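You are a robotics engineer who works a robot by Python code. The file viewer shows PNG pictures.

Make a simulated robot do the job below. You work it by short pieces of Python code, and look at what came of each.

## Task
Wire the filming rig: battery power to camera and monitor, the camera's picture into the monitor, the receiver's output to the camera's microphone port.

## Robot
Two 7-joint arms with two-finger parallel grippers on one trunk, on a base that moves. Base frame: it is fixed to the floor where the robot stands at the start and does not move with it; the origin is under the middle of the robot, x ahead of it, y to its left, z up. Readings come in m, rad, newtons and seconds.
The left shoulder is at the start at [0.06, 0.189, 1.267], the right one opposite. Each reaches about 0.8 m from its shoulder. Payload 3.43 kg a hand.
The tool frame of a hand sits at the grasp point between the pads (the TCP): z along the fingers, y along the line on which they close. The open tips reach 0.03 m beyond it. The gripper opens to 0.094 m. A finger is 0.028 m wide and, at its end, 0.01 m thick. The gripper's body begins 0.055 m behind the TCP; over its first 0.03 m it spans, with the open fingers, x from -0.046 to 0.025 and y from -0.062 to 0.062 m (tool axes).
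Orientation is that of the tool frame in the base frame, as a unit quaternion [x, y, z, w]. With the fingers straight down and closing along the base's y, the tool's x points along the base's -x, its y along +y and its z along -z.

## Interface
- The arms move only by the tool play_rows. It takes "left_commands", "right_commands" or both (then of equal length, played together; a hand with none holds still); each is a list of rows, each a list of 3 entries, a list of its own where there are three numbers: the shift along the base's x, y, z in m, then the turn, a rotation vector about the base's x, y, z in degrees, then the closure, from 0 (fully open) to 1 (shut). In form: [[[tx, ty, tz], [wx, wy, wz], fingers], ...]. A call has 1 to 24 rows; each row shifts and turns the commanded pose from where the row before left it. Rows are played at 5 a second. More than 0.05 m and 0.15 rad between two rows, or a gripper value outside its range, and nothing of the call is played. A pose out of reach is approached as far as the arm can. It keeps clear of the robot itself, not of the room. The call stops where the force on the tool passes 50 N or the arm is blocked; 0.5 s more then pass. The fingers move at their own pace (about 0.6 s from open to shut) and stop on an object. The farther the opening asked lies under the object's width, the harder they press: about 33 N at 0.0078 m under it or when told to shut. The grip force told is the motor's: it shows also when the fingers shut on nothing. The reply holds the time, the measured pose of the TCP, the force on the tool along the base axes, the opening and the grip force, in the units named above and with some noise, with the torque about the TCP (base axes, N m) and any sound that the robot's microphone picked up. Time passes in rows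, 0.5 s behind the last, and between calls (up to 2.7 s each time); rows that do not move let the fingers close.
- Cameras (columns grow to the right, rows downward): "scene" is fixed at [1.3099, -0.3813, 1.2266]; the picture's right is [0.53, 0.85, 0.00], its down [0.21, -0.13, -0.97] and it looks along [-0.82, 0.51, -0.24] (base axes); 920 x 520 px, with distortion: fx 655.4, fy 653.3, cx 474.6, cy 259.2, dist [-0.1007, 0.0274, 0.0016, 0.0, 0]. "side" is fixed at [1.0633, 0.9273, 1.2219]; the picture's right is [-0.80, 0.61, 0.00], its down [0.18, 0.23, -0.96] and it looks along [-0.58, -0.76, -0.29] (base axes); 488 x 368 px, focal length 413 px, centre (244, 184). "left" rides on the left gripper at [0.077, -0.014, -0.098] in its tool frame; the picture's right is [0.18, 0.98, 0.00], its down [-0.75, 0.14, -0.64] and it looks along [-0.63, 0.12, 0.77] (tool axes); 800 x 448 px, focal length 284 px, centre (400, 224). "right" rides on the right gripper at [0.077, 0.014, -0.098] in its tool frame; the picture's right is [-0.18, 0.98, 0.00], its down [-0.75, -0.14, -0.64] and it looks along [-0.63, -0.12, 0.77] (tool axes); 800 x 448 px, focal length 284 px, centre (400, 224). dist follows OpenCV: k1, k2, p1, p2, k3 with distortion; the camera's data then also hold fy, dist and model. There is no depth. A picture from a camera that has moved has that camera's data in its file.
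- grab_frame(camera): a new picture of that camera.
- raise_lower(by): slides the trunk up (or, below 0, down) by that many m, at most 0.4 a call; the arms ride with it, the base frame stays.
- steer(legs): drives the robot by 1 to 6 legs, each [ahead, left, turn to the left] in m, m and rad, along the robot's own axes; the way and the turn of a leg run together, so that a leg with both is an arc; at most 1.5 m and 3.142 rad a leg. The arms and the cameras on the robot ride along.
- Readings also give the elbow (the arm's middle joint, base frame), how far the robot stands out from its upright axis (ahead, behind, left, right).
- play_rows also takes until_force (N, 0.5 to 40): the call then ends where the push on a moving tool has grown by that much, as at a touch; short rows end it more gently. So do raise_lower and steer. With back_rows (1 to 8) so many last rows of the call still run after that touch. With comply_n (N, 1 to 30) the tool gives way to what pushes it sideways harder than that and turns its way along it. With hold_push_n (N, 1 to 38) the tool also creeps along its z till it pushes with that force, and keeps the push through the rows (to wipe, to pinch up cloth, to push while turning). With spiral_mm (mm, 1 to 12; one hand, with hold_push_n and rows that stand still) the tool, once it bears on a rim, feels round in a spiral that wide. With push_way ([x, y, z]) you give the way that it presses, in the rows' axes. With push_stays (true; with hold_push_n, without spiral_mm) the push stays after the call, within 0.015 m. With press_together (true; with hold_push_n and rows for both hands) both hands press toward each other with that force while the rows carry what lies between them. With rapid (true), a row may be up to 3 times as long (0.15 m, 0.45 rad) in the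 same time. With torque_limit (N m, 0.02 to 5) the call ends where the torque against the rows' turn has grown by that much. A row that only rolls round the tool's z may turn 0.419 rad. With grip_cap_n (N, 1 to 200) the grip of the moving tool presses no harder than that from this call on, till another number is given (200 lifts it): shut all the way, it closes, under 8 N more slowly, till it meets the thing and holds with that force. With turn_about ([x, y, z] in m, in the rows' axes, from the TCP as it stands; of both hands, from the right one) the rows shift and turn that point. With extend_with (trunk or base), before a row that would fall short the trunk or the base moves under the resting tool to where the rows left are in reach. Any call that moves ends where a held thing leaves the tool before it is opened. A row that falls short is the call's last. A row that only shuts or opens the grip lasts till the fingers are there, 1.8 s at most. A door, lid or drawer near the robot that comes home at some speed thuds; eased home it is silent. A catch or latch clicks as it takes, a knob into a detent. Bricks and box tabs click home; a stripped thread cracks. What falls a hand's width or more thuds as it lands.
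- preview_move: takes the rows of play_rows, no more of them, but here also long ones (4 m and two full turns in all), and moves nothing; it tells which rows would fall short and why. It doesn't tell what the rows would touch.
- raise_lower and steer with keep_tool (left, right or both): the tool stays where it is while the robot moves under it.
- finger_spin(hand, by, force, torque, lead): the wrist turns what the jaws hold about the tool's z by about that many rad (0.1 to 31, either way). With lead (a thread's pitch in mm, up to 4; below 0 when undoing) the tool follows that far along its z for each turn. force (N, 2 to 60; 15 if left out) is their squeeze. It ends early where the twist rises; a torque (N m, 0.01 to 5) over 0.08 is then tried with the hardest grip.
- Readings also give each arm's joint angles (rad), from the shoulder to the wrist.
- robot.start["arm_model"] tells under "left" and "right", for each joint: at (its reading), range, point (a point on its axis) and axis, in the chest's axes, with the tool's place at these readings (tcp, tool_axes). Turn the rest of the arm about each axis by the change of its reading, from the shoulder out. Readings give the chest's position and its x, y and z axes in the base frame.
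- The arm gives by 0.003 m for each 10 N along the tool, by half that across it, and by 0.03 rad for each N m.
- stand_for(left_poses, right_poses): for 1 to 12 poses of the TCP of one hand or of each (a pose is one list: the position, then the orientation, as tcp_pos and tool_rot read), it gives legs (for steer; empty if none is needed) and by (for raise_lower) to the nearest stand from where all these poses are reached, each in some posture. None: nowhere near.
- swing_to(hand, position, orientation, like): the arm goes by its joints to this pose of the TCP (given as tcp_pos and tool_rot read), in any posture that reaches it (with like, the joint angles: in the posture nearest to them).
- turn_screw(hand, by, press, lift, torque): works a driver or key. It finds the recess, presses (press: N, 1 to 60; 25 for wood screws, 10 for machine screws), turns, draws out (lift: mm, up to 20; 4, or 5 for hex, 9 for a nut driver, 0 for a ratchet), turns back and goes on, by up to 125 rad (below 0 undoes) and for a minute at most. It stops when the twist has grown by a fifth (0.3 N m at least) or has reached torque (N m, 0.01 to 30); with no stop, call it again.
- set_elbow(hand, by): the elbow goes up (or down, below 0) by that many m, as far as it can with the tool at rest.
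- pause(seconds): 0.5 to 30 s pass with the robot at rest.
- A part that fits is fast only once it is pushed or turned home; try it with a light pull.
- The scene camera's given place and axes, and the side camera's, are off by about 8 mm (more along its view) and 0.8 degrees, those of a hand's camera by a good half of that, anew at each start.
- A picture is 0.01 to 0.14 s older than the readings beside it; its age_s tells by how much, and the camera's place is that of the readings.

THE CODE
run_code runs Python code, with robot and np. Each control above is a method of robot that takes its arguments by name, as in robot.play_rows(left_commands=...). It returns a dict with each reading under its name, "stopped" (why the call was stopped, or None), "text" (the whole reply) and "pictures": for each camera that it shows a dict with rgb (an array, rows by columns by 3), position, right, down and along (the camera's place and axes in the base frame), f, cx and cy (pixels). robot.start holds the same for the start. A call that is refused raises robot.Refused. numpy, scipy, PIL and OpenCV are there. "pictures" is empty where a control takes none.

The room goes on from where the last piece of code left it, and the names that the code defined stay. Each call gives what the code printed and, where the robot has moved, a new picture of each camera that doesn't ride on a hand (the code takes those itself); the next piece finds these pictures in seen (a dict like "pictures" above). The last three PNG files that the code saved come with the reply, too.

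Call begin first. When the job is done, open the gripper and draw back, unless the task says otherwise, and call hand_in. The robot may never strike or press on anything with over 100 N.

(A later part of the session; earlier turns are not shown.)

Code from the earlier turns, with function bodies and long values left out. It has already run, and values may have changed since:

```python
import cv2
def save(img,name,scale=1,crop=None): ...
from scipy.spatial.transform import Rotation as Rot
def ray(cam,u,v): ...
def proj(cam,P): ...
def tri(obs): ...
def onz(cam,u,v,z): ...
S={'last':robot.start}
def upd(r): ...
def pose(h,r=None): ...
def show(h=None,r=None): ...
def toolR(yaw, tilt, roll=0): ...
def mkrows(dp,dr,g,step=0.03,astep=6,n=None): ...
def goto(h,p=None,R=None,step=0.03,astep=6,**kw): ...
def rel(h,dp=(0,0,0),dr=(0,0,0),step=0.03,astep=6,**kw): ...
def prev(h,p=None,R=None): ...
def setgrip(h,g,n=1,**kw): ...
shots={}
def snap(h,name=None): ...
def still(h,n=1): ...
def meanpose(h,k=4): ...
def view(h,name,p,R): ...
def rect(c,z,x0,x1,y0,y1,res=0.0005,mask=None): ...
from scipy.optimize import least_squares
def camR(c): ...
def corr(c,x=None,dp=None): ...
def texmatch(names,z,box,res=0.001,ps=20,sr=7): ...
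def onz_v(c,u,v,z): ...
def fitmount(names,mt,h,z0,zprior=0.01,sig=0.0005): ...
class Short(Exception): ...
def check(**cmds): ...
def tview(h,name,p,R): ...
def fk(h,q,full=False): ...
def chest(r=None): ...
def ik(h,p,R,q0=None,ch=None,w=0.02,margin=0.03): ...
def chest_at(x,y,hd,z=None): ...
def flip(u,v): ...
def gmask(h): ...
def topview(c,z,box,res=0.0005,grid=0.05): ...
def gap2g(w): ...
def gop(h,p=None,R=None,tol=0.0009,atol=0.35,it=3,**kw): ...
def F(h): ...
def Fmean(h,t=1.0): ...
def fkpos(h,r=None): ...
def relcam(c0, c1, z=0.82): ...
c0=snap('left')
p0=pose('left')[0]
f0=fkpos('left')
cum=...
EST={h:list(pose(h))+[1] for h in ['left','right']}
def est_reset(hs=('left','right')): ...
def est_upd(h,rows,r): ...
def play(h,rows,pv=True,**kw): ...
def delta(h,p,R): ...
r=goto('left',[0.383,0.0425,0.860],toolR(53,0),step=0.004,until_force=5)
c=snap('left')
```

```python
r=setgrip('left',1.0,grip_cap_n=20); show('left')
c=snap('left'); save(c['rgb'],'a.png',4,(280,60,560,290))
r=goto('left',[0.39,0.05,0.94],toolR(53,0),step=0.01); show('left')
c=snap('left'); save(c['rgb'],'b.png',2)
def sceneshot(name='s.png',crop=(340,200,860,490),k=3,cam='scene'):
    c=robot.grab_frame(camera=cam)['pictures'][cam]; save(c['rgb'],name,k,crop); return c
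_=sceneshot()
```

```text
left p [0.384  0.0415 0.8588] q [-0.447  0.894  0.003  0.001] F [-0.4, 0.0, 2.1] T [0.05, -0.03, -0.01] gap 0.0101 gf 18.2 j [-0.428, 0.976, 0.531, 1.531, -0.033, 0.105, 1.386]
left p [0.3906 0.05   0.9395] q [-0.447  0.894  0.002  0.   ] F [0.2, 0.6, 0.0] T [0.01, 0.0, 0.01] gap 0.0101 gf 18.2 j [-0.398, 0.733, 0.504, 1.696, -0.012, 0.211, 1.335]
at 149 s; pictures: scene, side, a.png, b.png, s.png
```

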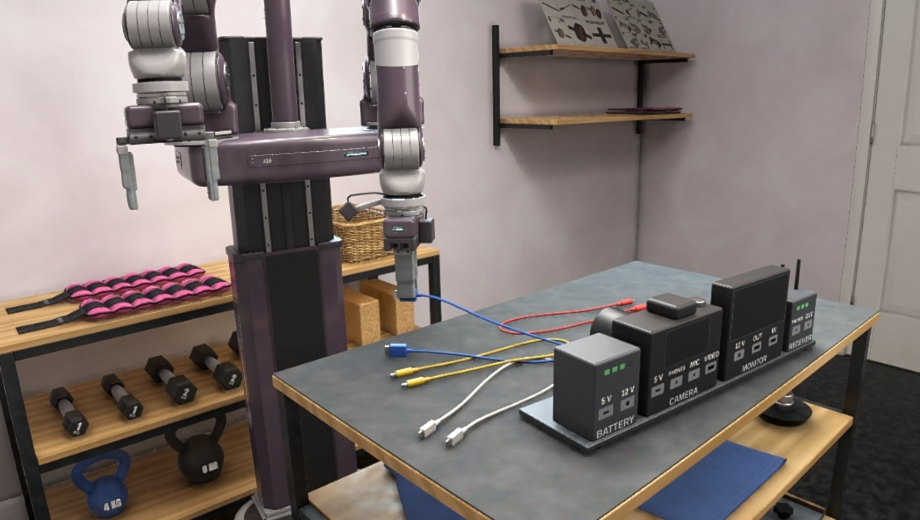

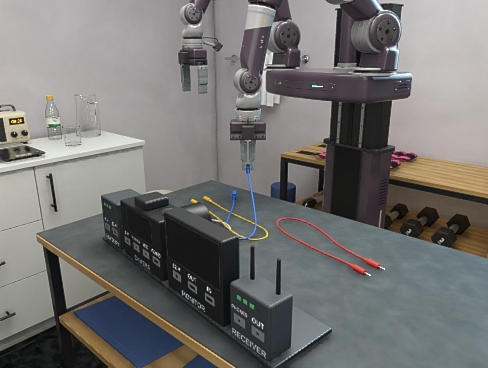

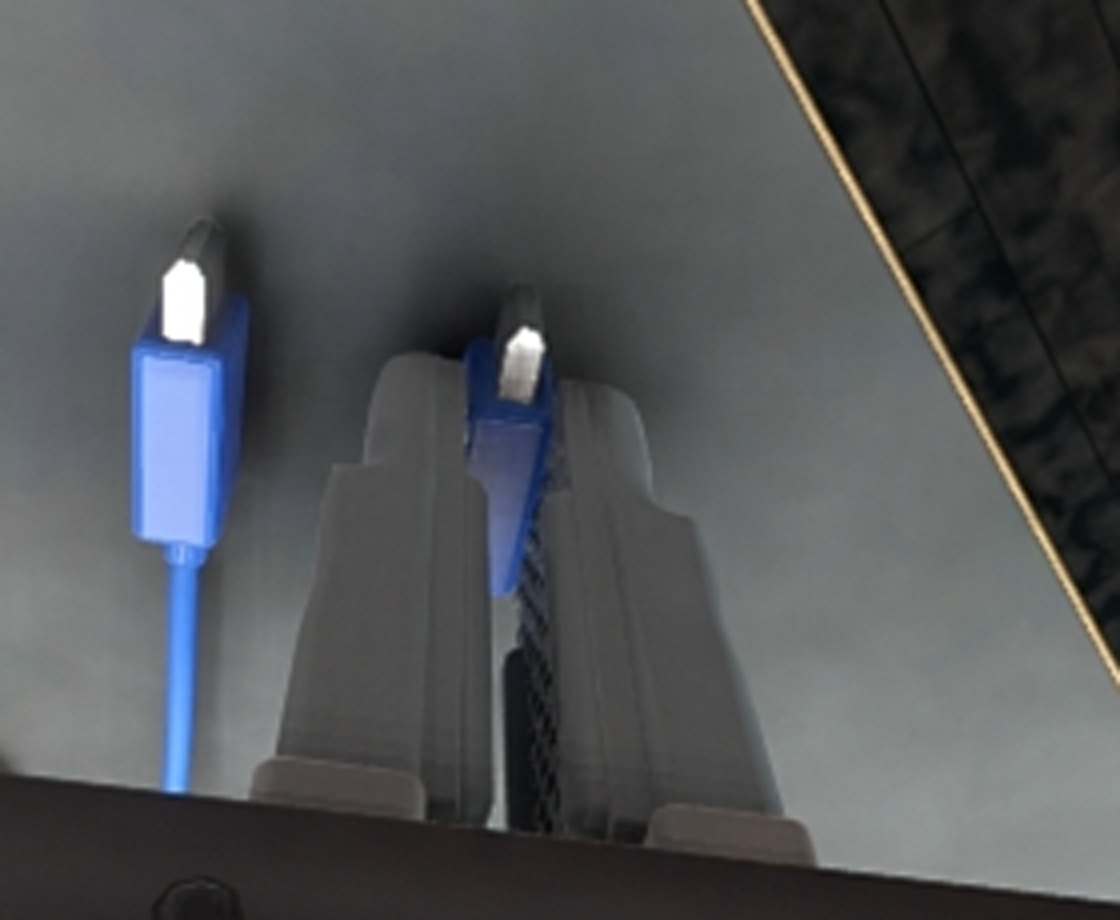

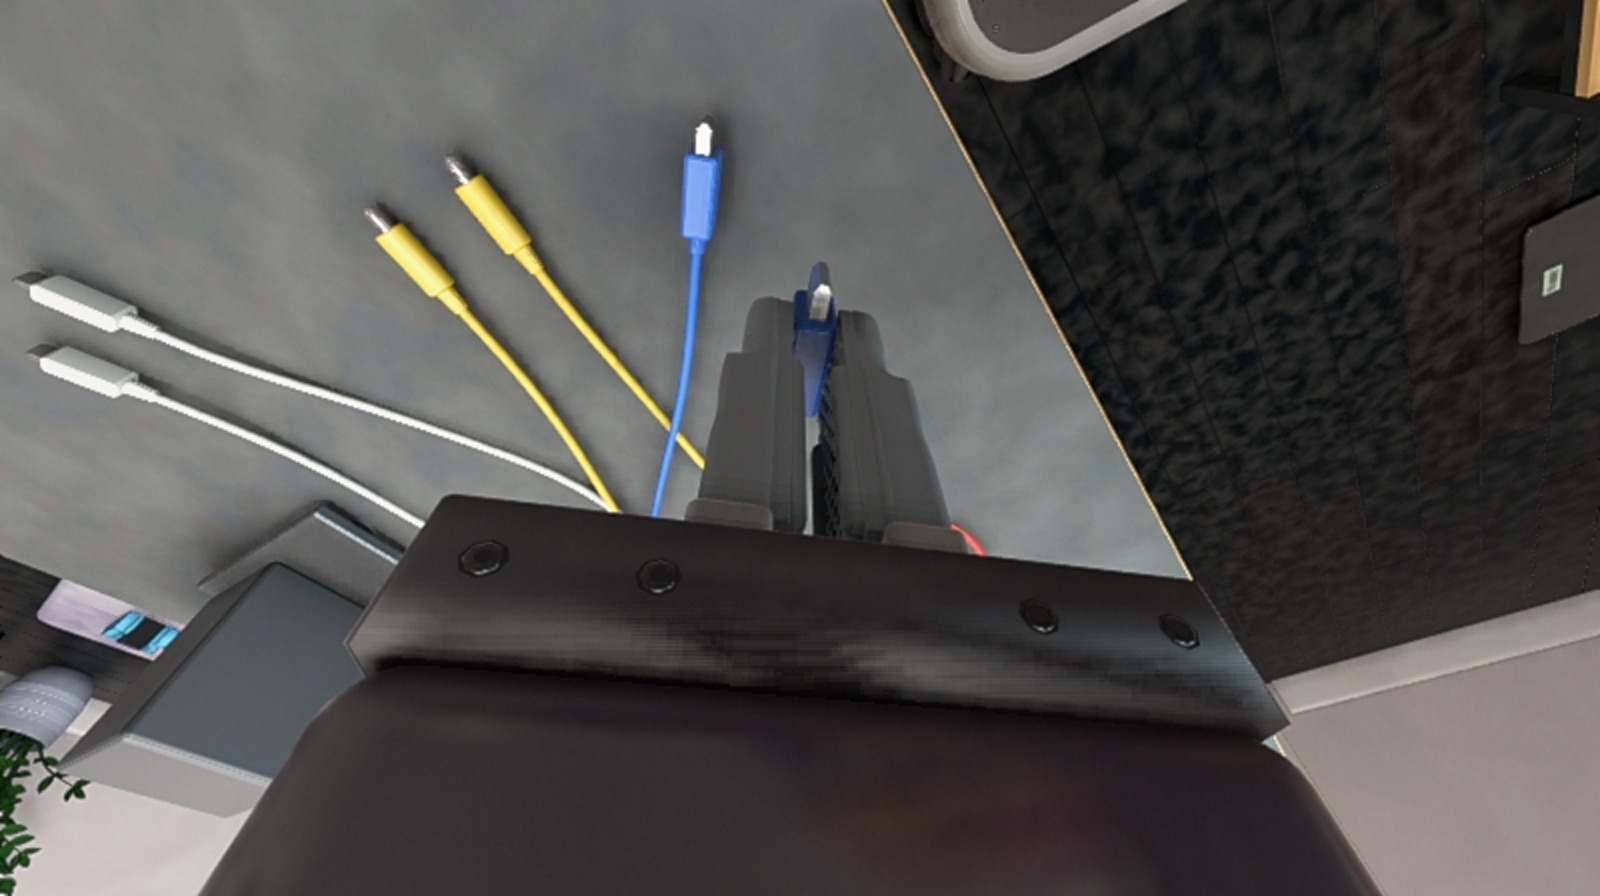

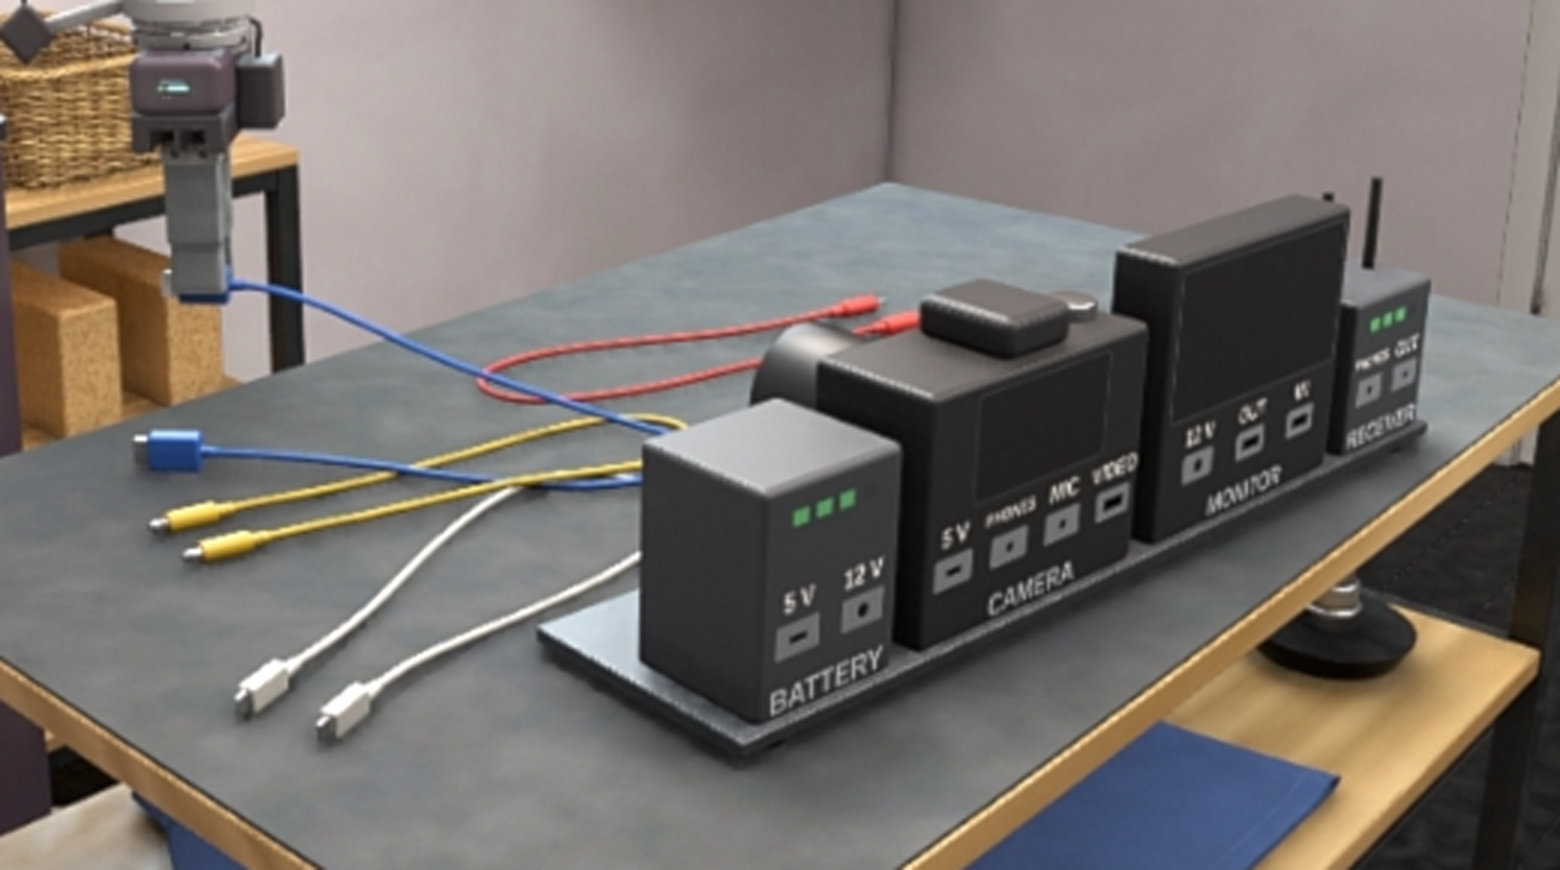

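```python
goto('left',[0.43,0.13,1.02],toolR(40,0),step=0.015,astep=4)
goto('left',[0.50,0.23,1.12],toolR(0,0),step=0.015,astep=4); show('left')
goto('right',[0.46,-0.08,0.98],toolR(40,10))
c=snap('right'); save(c['rgb'][::-1,::-1][130:].copy(),'a.png',2)
_=sceneshot(crop=(340,60,860,490))
```

```text
left p [0.5012 0.2289 1.1199] q [ 0.001  1.    -0.001 -0.001] F [0.0, 0.1, 0.2] T [-0.02, 0.03, 0.03] gap 0.0101 gf 18.0 j [0.093, 0.56, 0.23, 1.543, 0.002, 0.808, -0.094]
at 156 s; pictures: scene, side, a.png, s.png
```

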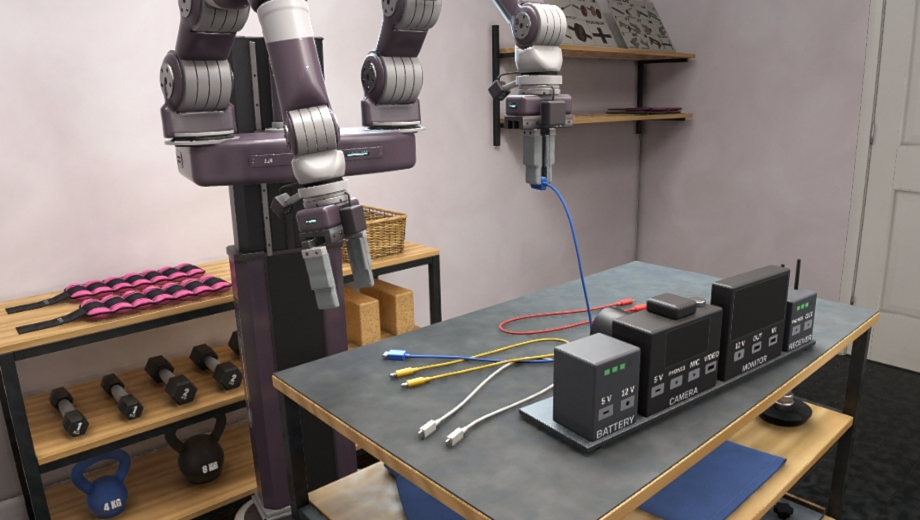

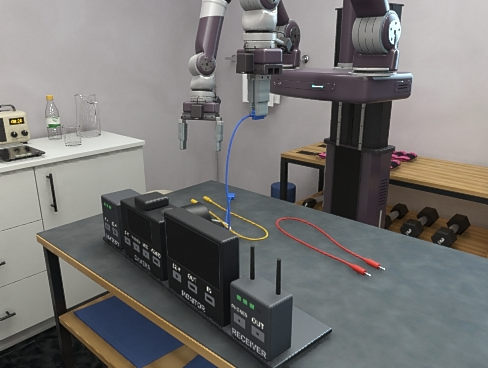

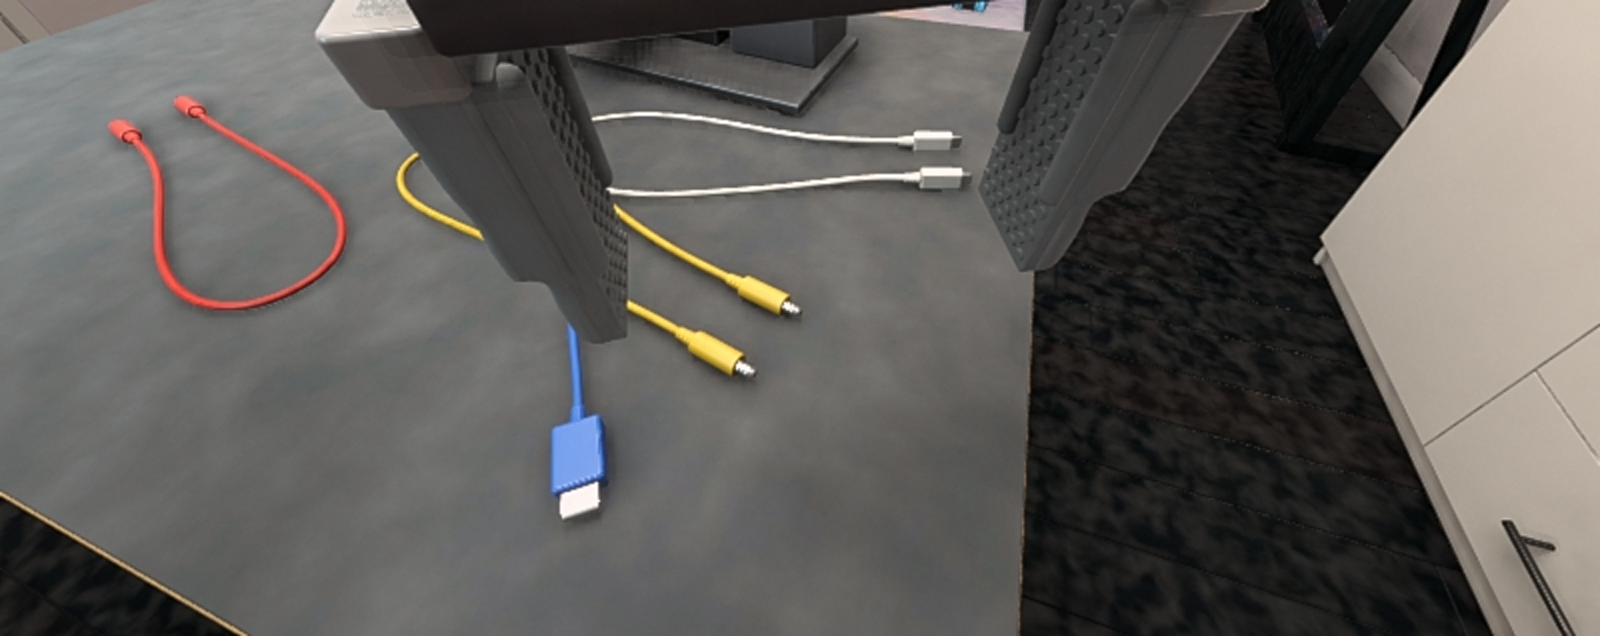

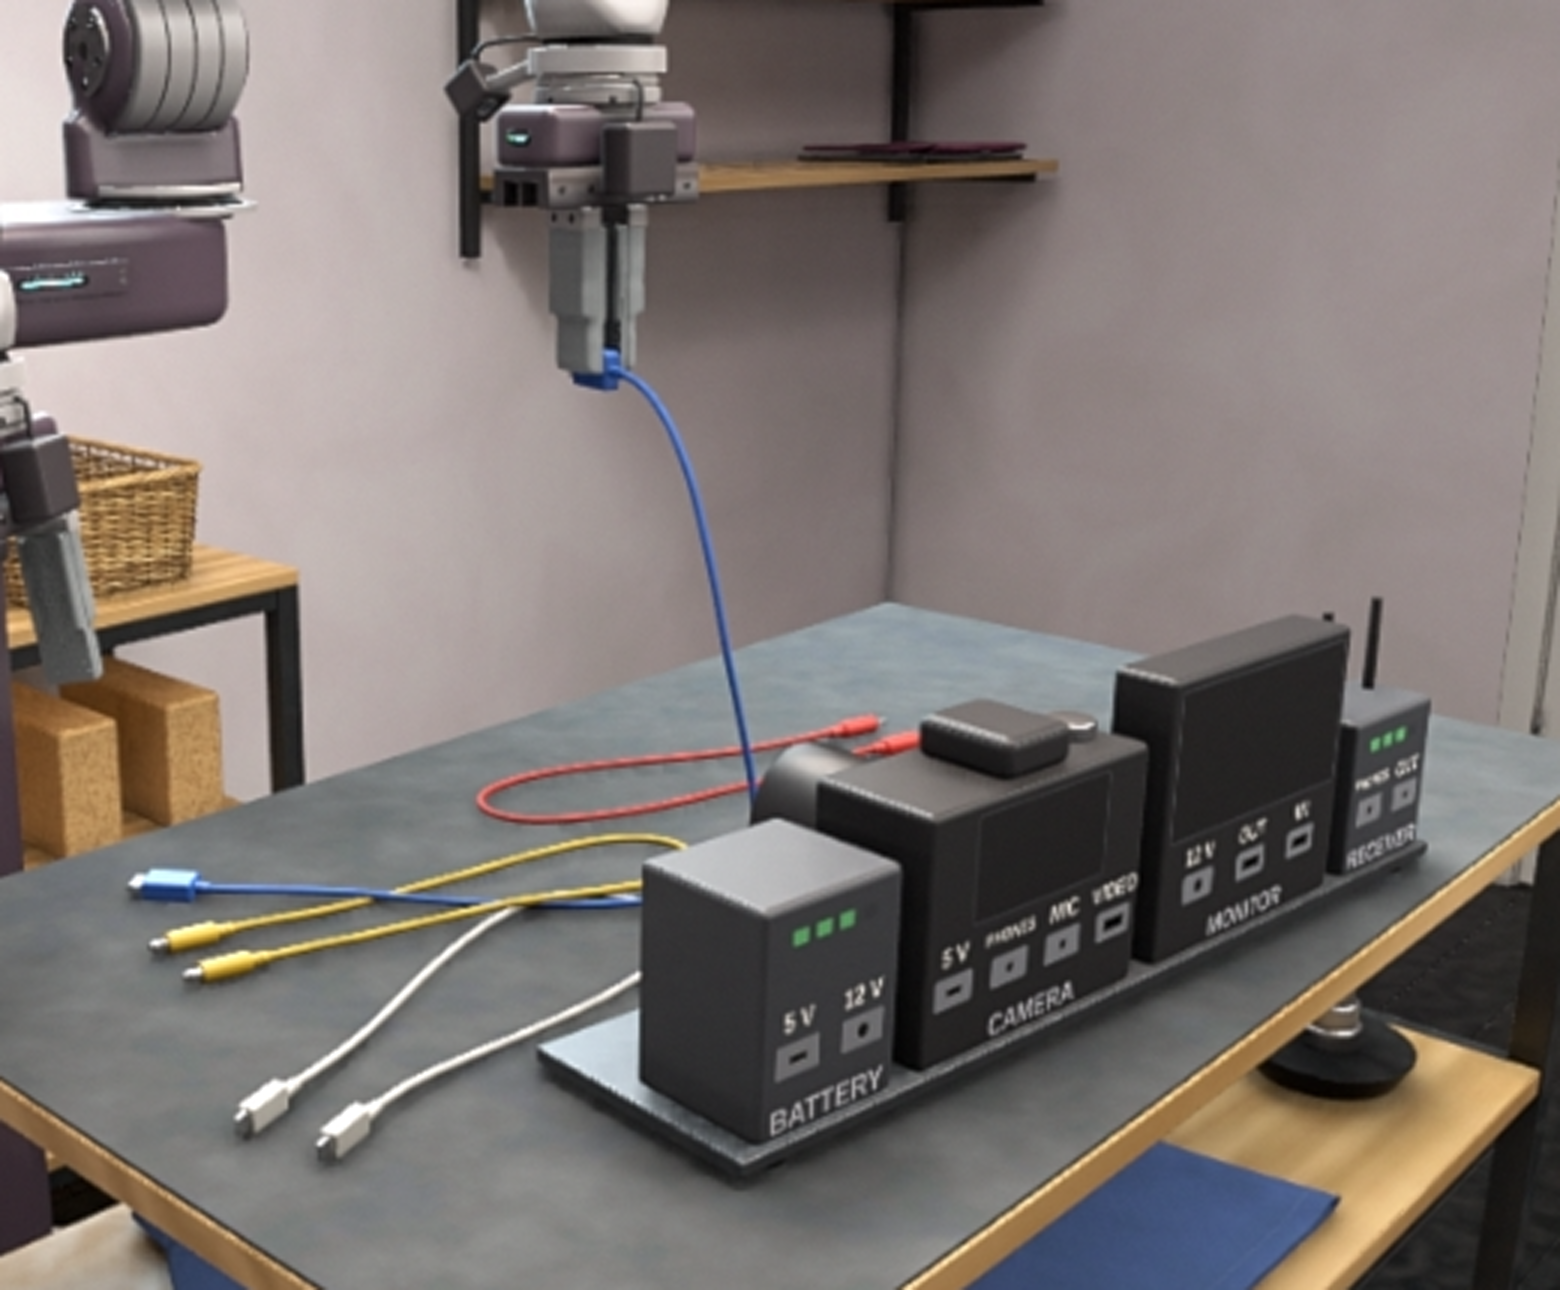

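```python
def lift(by,**kw):
    r=upd(robot.raise_lower(by=by,**kw)); est_reset(); return r
goto('right',[0.50,0.02,0.98],toolR(75,10))
def rv(name,h='right'):
    c=snap(h); save(c['rgb'][::-1,::-1][130:].copy(),name,2); return c
rv('a.png')
lift(0.14,keep_tool='right'); show()
_=rv('b.png')
```

```text
left p [0.4994 0.2294 1.2578] q [ 0.001  1.    -0.001 -0.001] F [0.1, 0.6, -0.2] T [-0.01, 0.02, 0.02] gap 0.0101 gf 18.4 j [0.093, 0.578, 0.185, 1.58, 0.002, 0.799, -0.094]
right p [0.5004 0.0219 0.9793] q [-0.607  0.79   0.053  0.07 ] F [0.3, -0.6, -0.1] T [0.01, 0.02, -0.01] gap 0.0939 gf 0.2 j [-0.389, 1.304, 0.284, 1.093, 0.389, 0.375, -1.279]
at 162 s; pictures: scene, side, a.png, b.png
```

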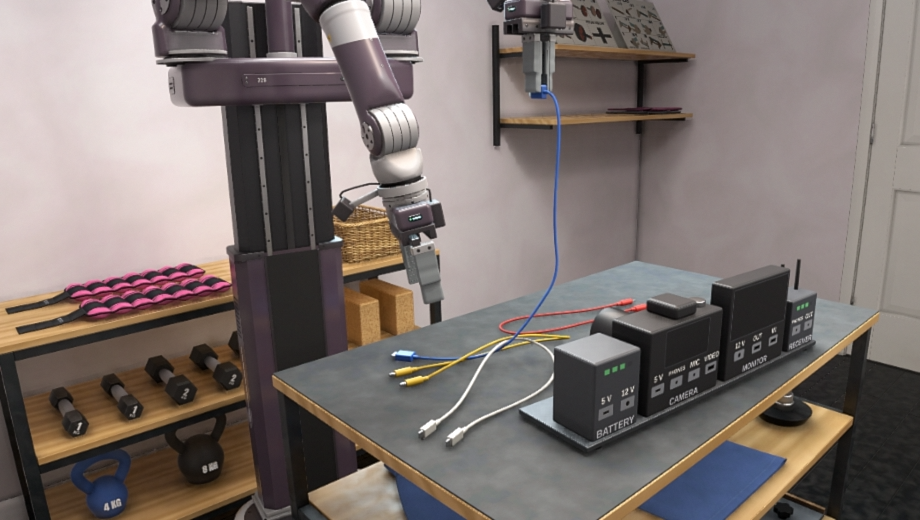

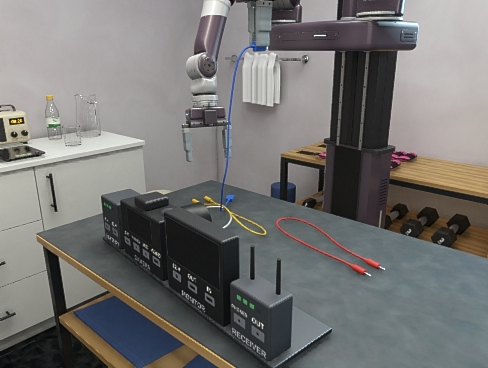

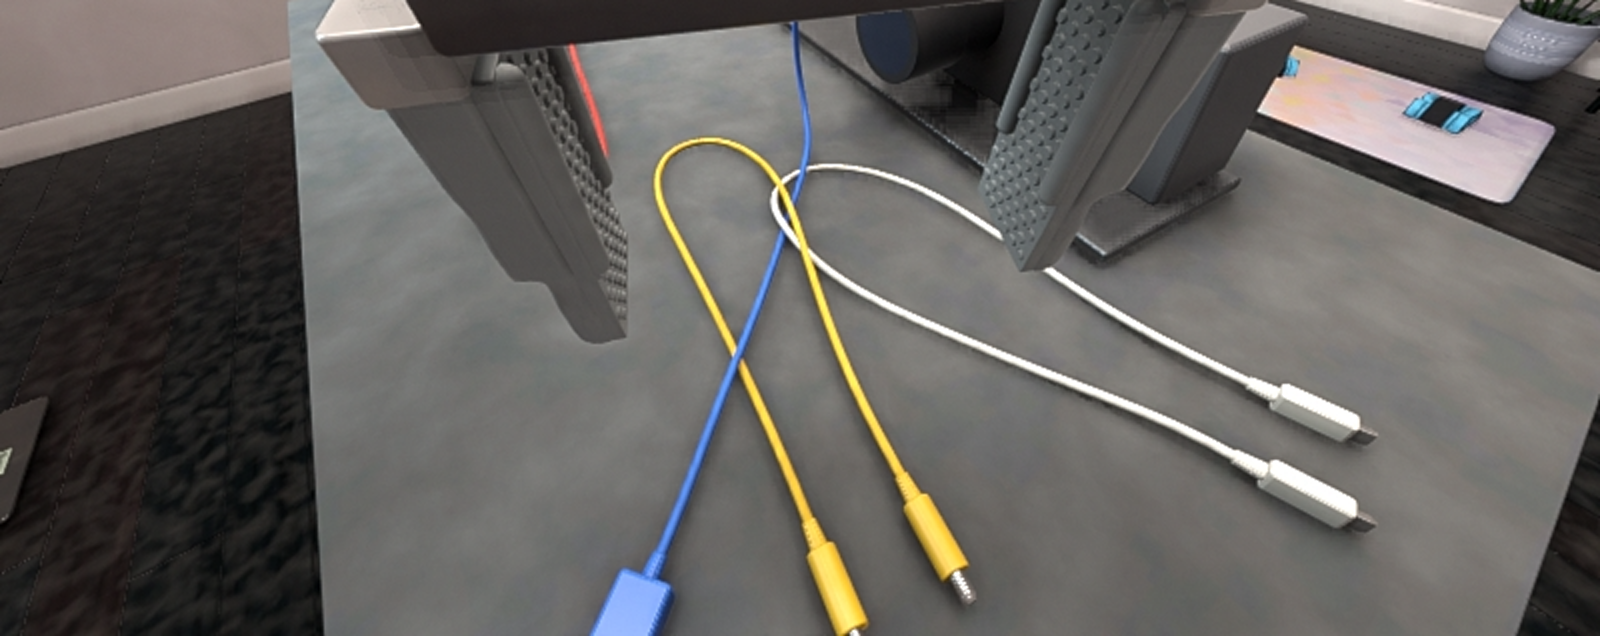

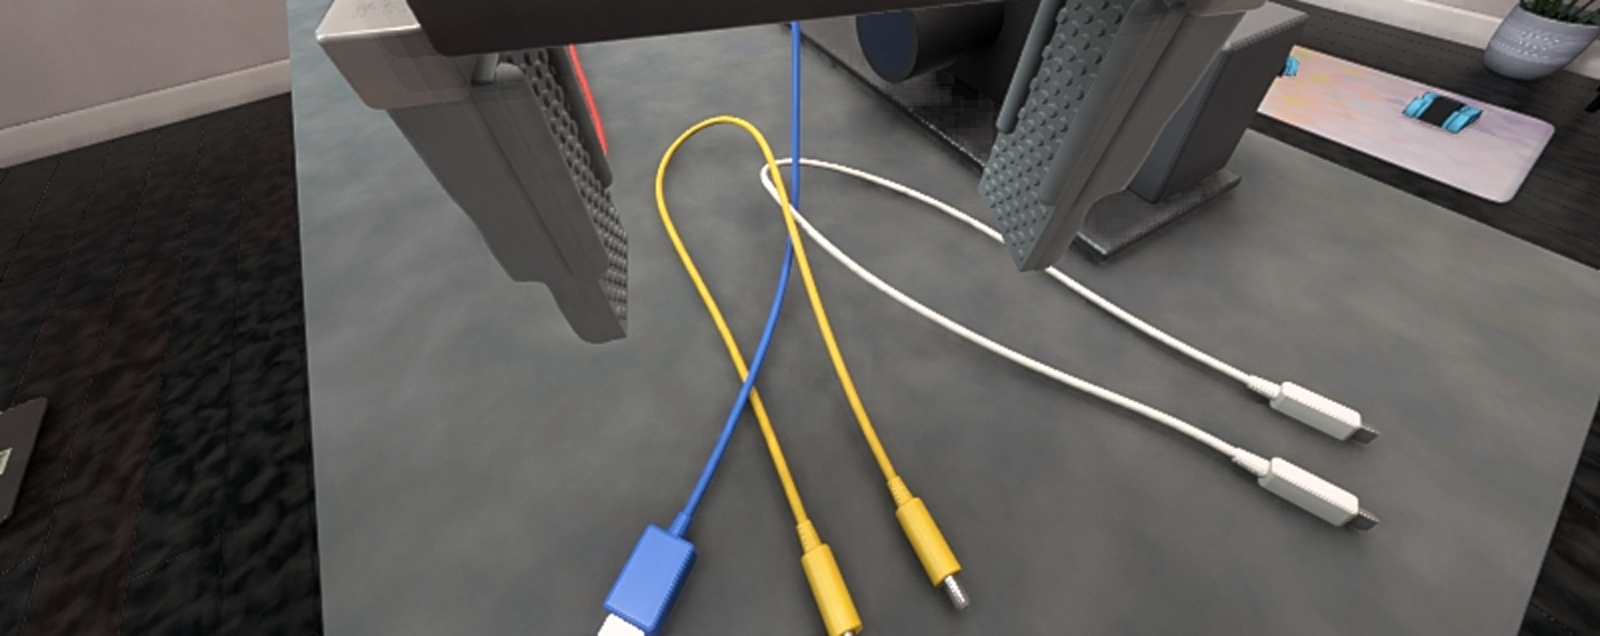

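```python
def multi(ims,name,cols=2,scale=1):
    ims=list(ims)
    while len(ims)%cols: ims.append(ims[0]*0)
    save(np.vstack([np.hstack(ims[i:i+cols]) for i in range(0,len(ims),cols)]),name,scale)
ims=[]
for p in [(0.51,0.30,1.26),(0.52,0.36,1.26),(0.52,0.41,1.26),(0.52,0.45,1.26)]:
    goto('left',p,toolR(0,12),step=0.008); ims.append(snap('right')['rgb'][::-1,::-1][130:,200:600])
multi(ims,'a.png',2,2); show('left')
```

```text
left p [0.5209 0.4501 1.2618] q [-0.002  0.994  0.001  0.107] F [0.1, -0.7, 0.5] T [-0.01, 0.03, 0.02] gap 0.0101 gf 17.5 j [0.559, 0.731, 0.148, 1.333, 0.162, 0.749, -0.663]
at 171 s; pictures: scene, side, a.png
```

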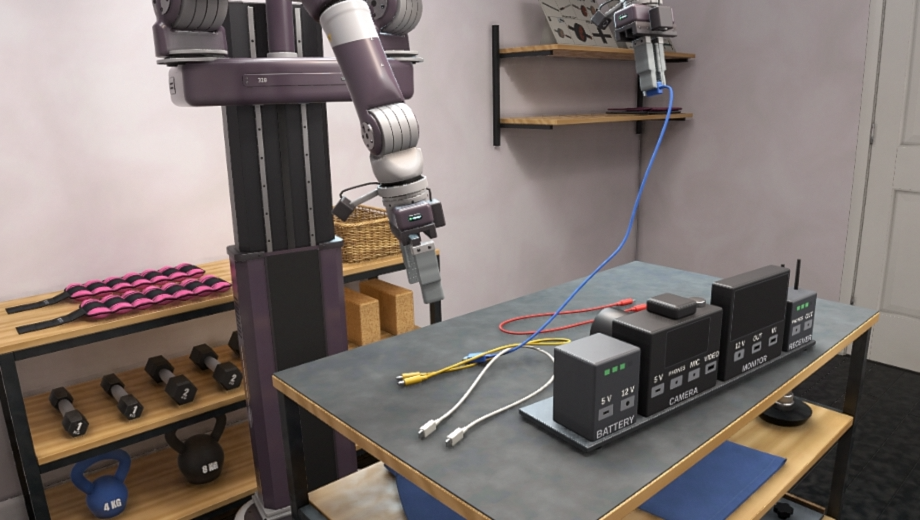

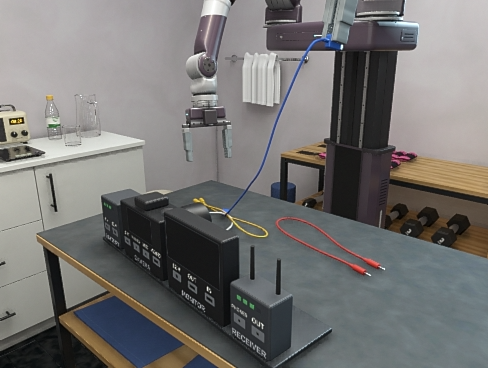

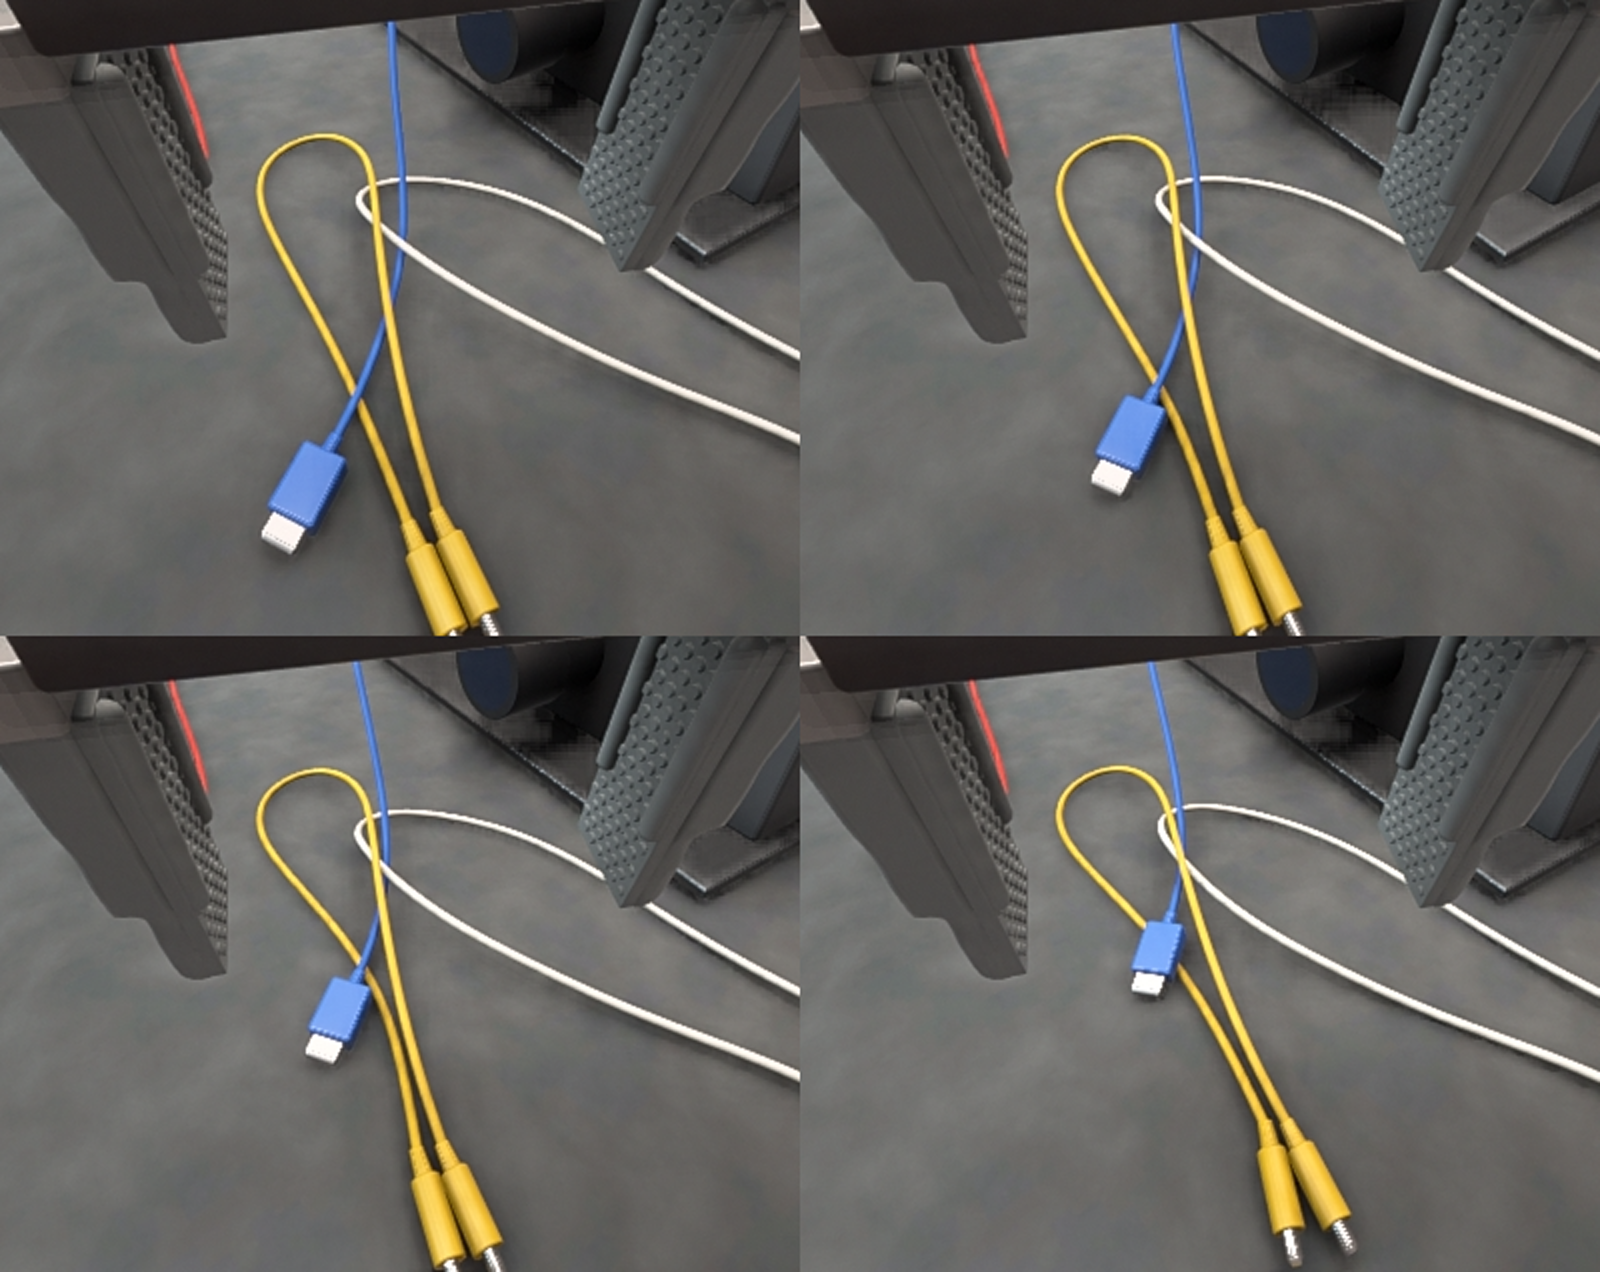

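```python
ims=[]
for p,t in [((0.52,0.48,1.27),15),((0.52,0.50,1.29),20),((0.52,0.51,1.32),25),((0.52,0.52,1.34),30)]:
    goto('left',p,toolR(0,t),step=0.006); ims.append(snap('right')['rgb'][::-1,::-1][130:,200:600])
multi(ims,'a.png',2,2); show('left')
```

```text
left p [0.519  0.5187 1.3415] q [ 0.     0.966 -0.002  0.257] F [-0.5, 1.4, -0.7] T [-0.01, 0.04, -0.02] gap 0.0101 gf 17.9 j [0.747, 0.634, 0.14, 1.309, 0.532, 0.733, -1.089]
at 177 s; pictures: scene, side, a.png
```

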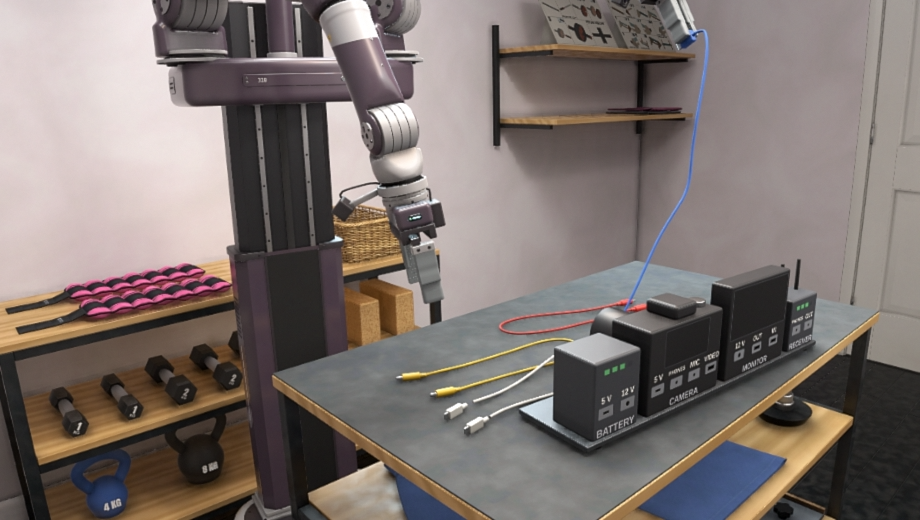

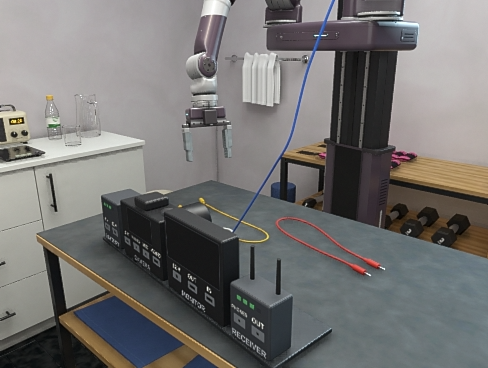

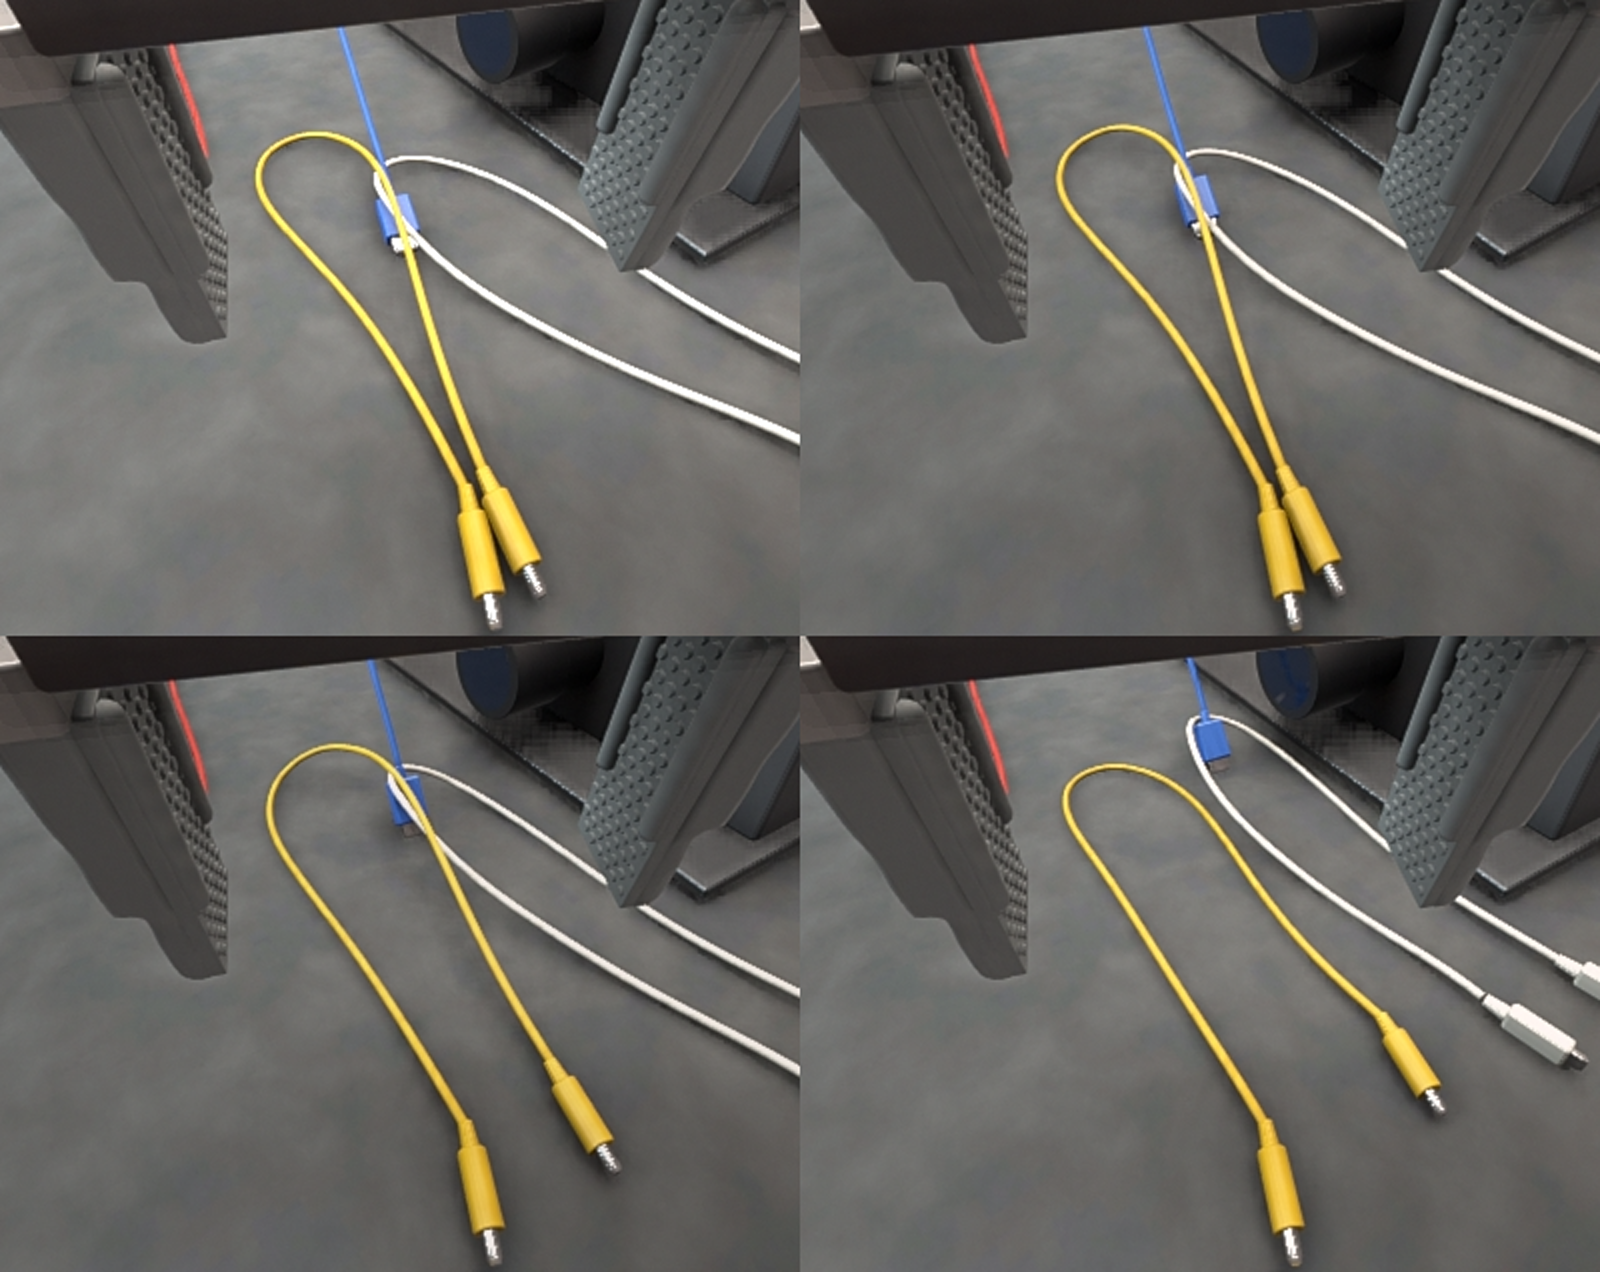

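```python
ims=[]
for p,t in [((0.51,0.42,1.36),35),((0.50,0.33,1.39),40),((0.49,0.27,1.42),45),((0.48,0.24,1.45),50)]:
    goto('left',p,toolR(0,t),step=0.008); ims.append(snap('right')['rgb'][::-1,::-1][130:,200:600])
multi(ims,'a.png',2,2); show('left')
```

```text
left p [0.4796 0.2377 1.4506] q [ 0.001  0.906 -0.002  0.423] F [-0.3, 0.6, 0.3] T [0.01, 0.08, 0.0] gap 0.0101 gf 18.0 j [0.185, -0.239, 0.417, 2.014, 1.056, 0.164, -1.169]
at 189 s; pictures: scene, side, a.png
```

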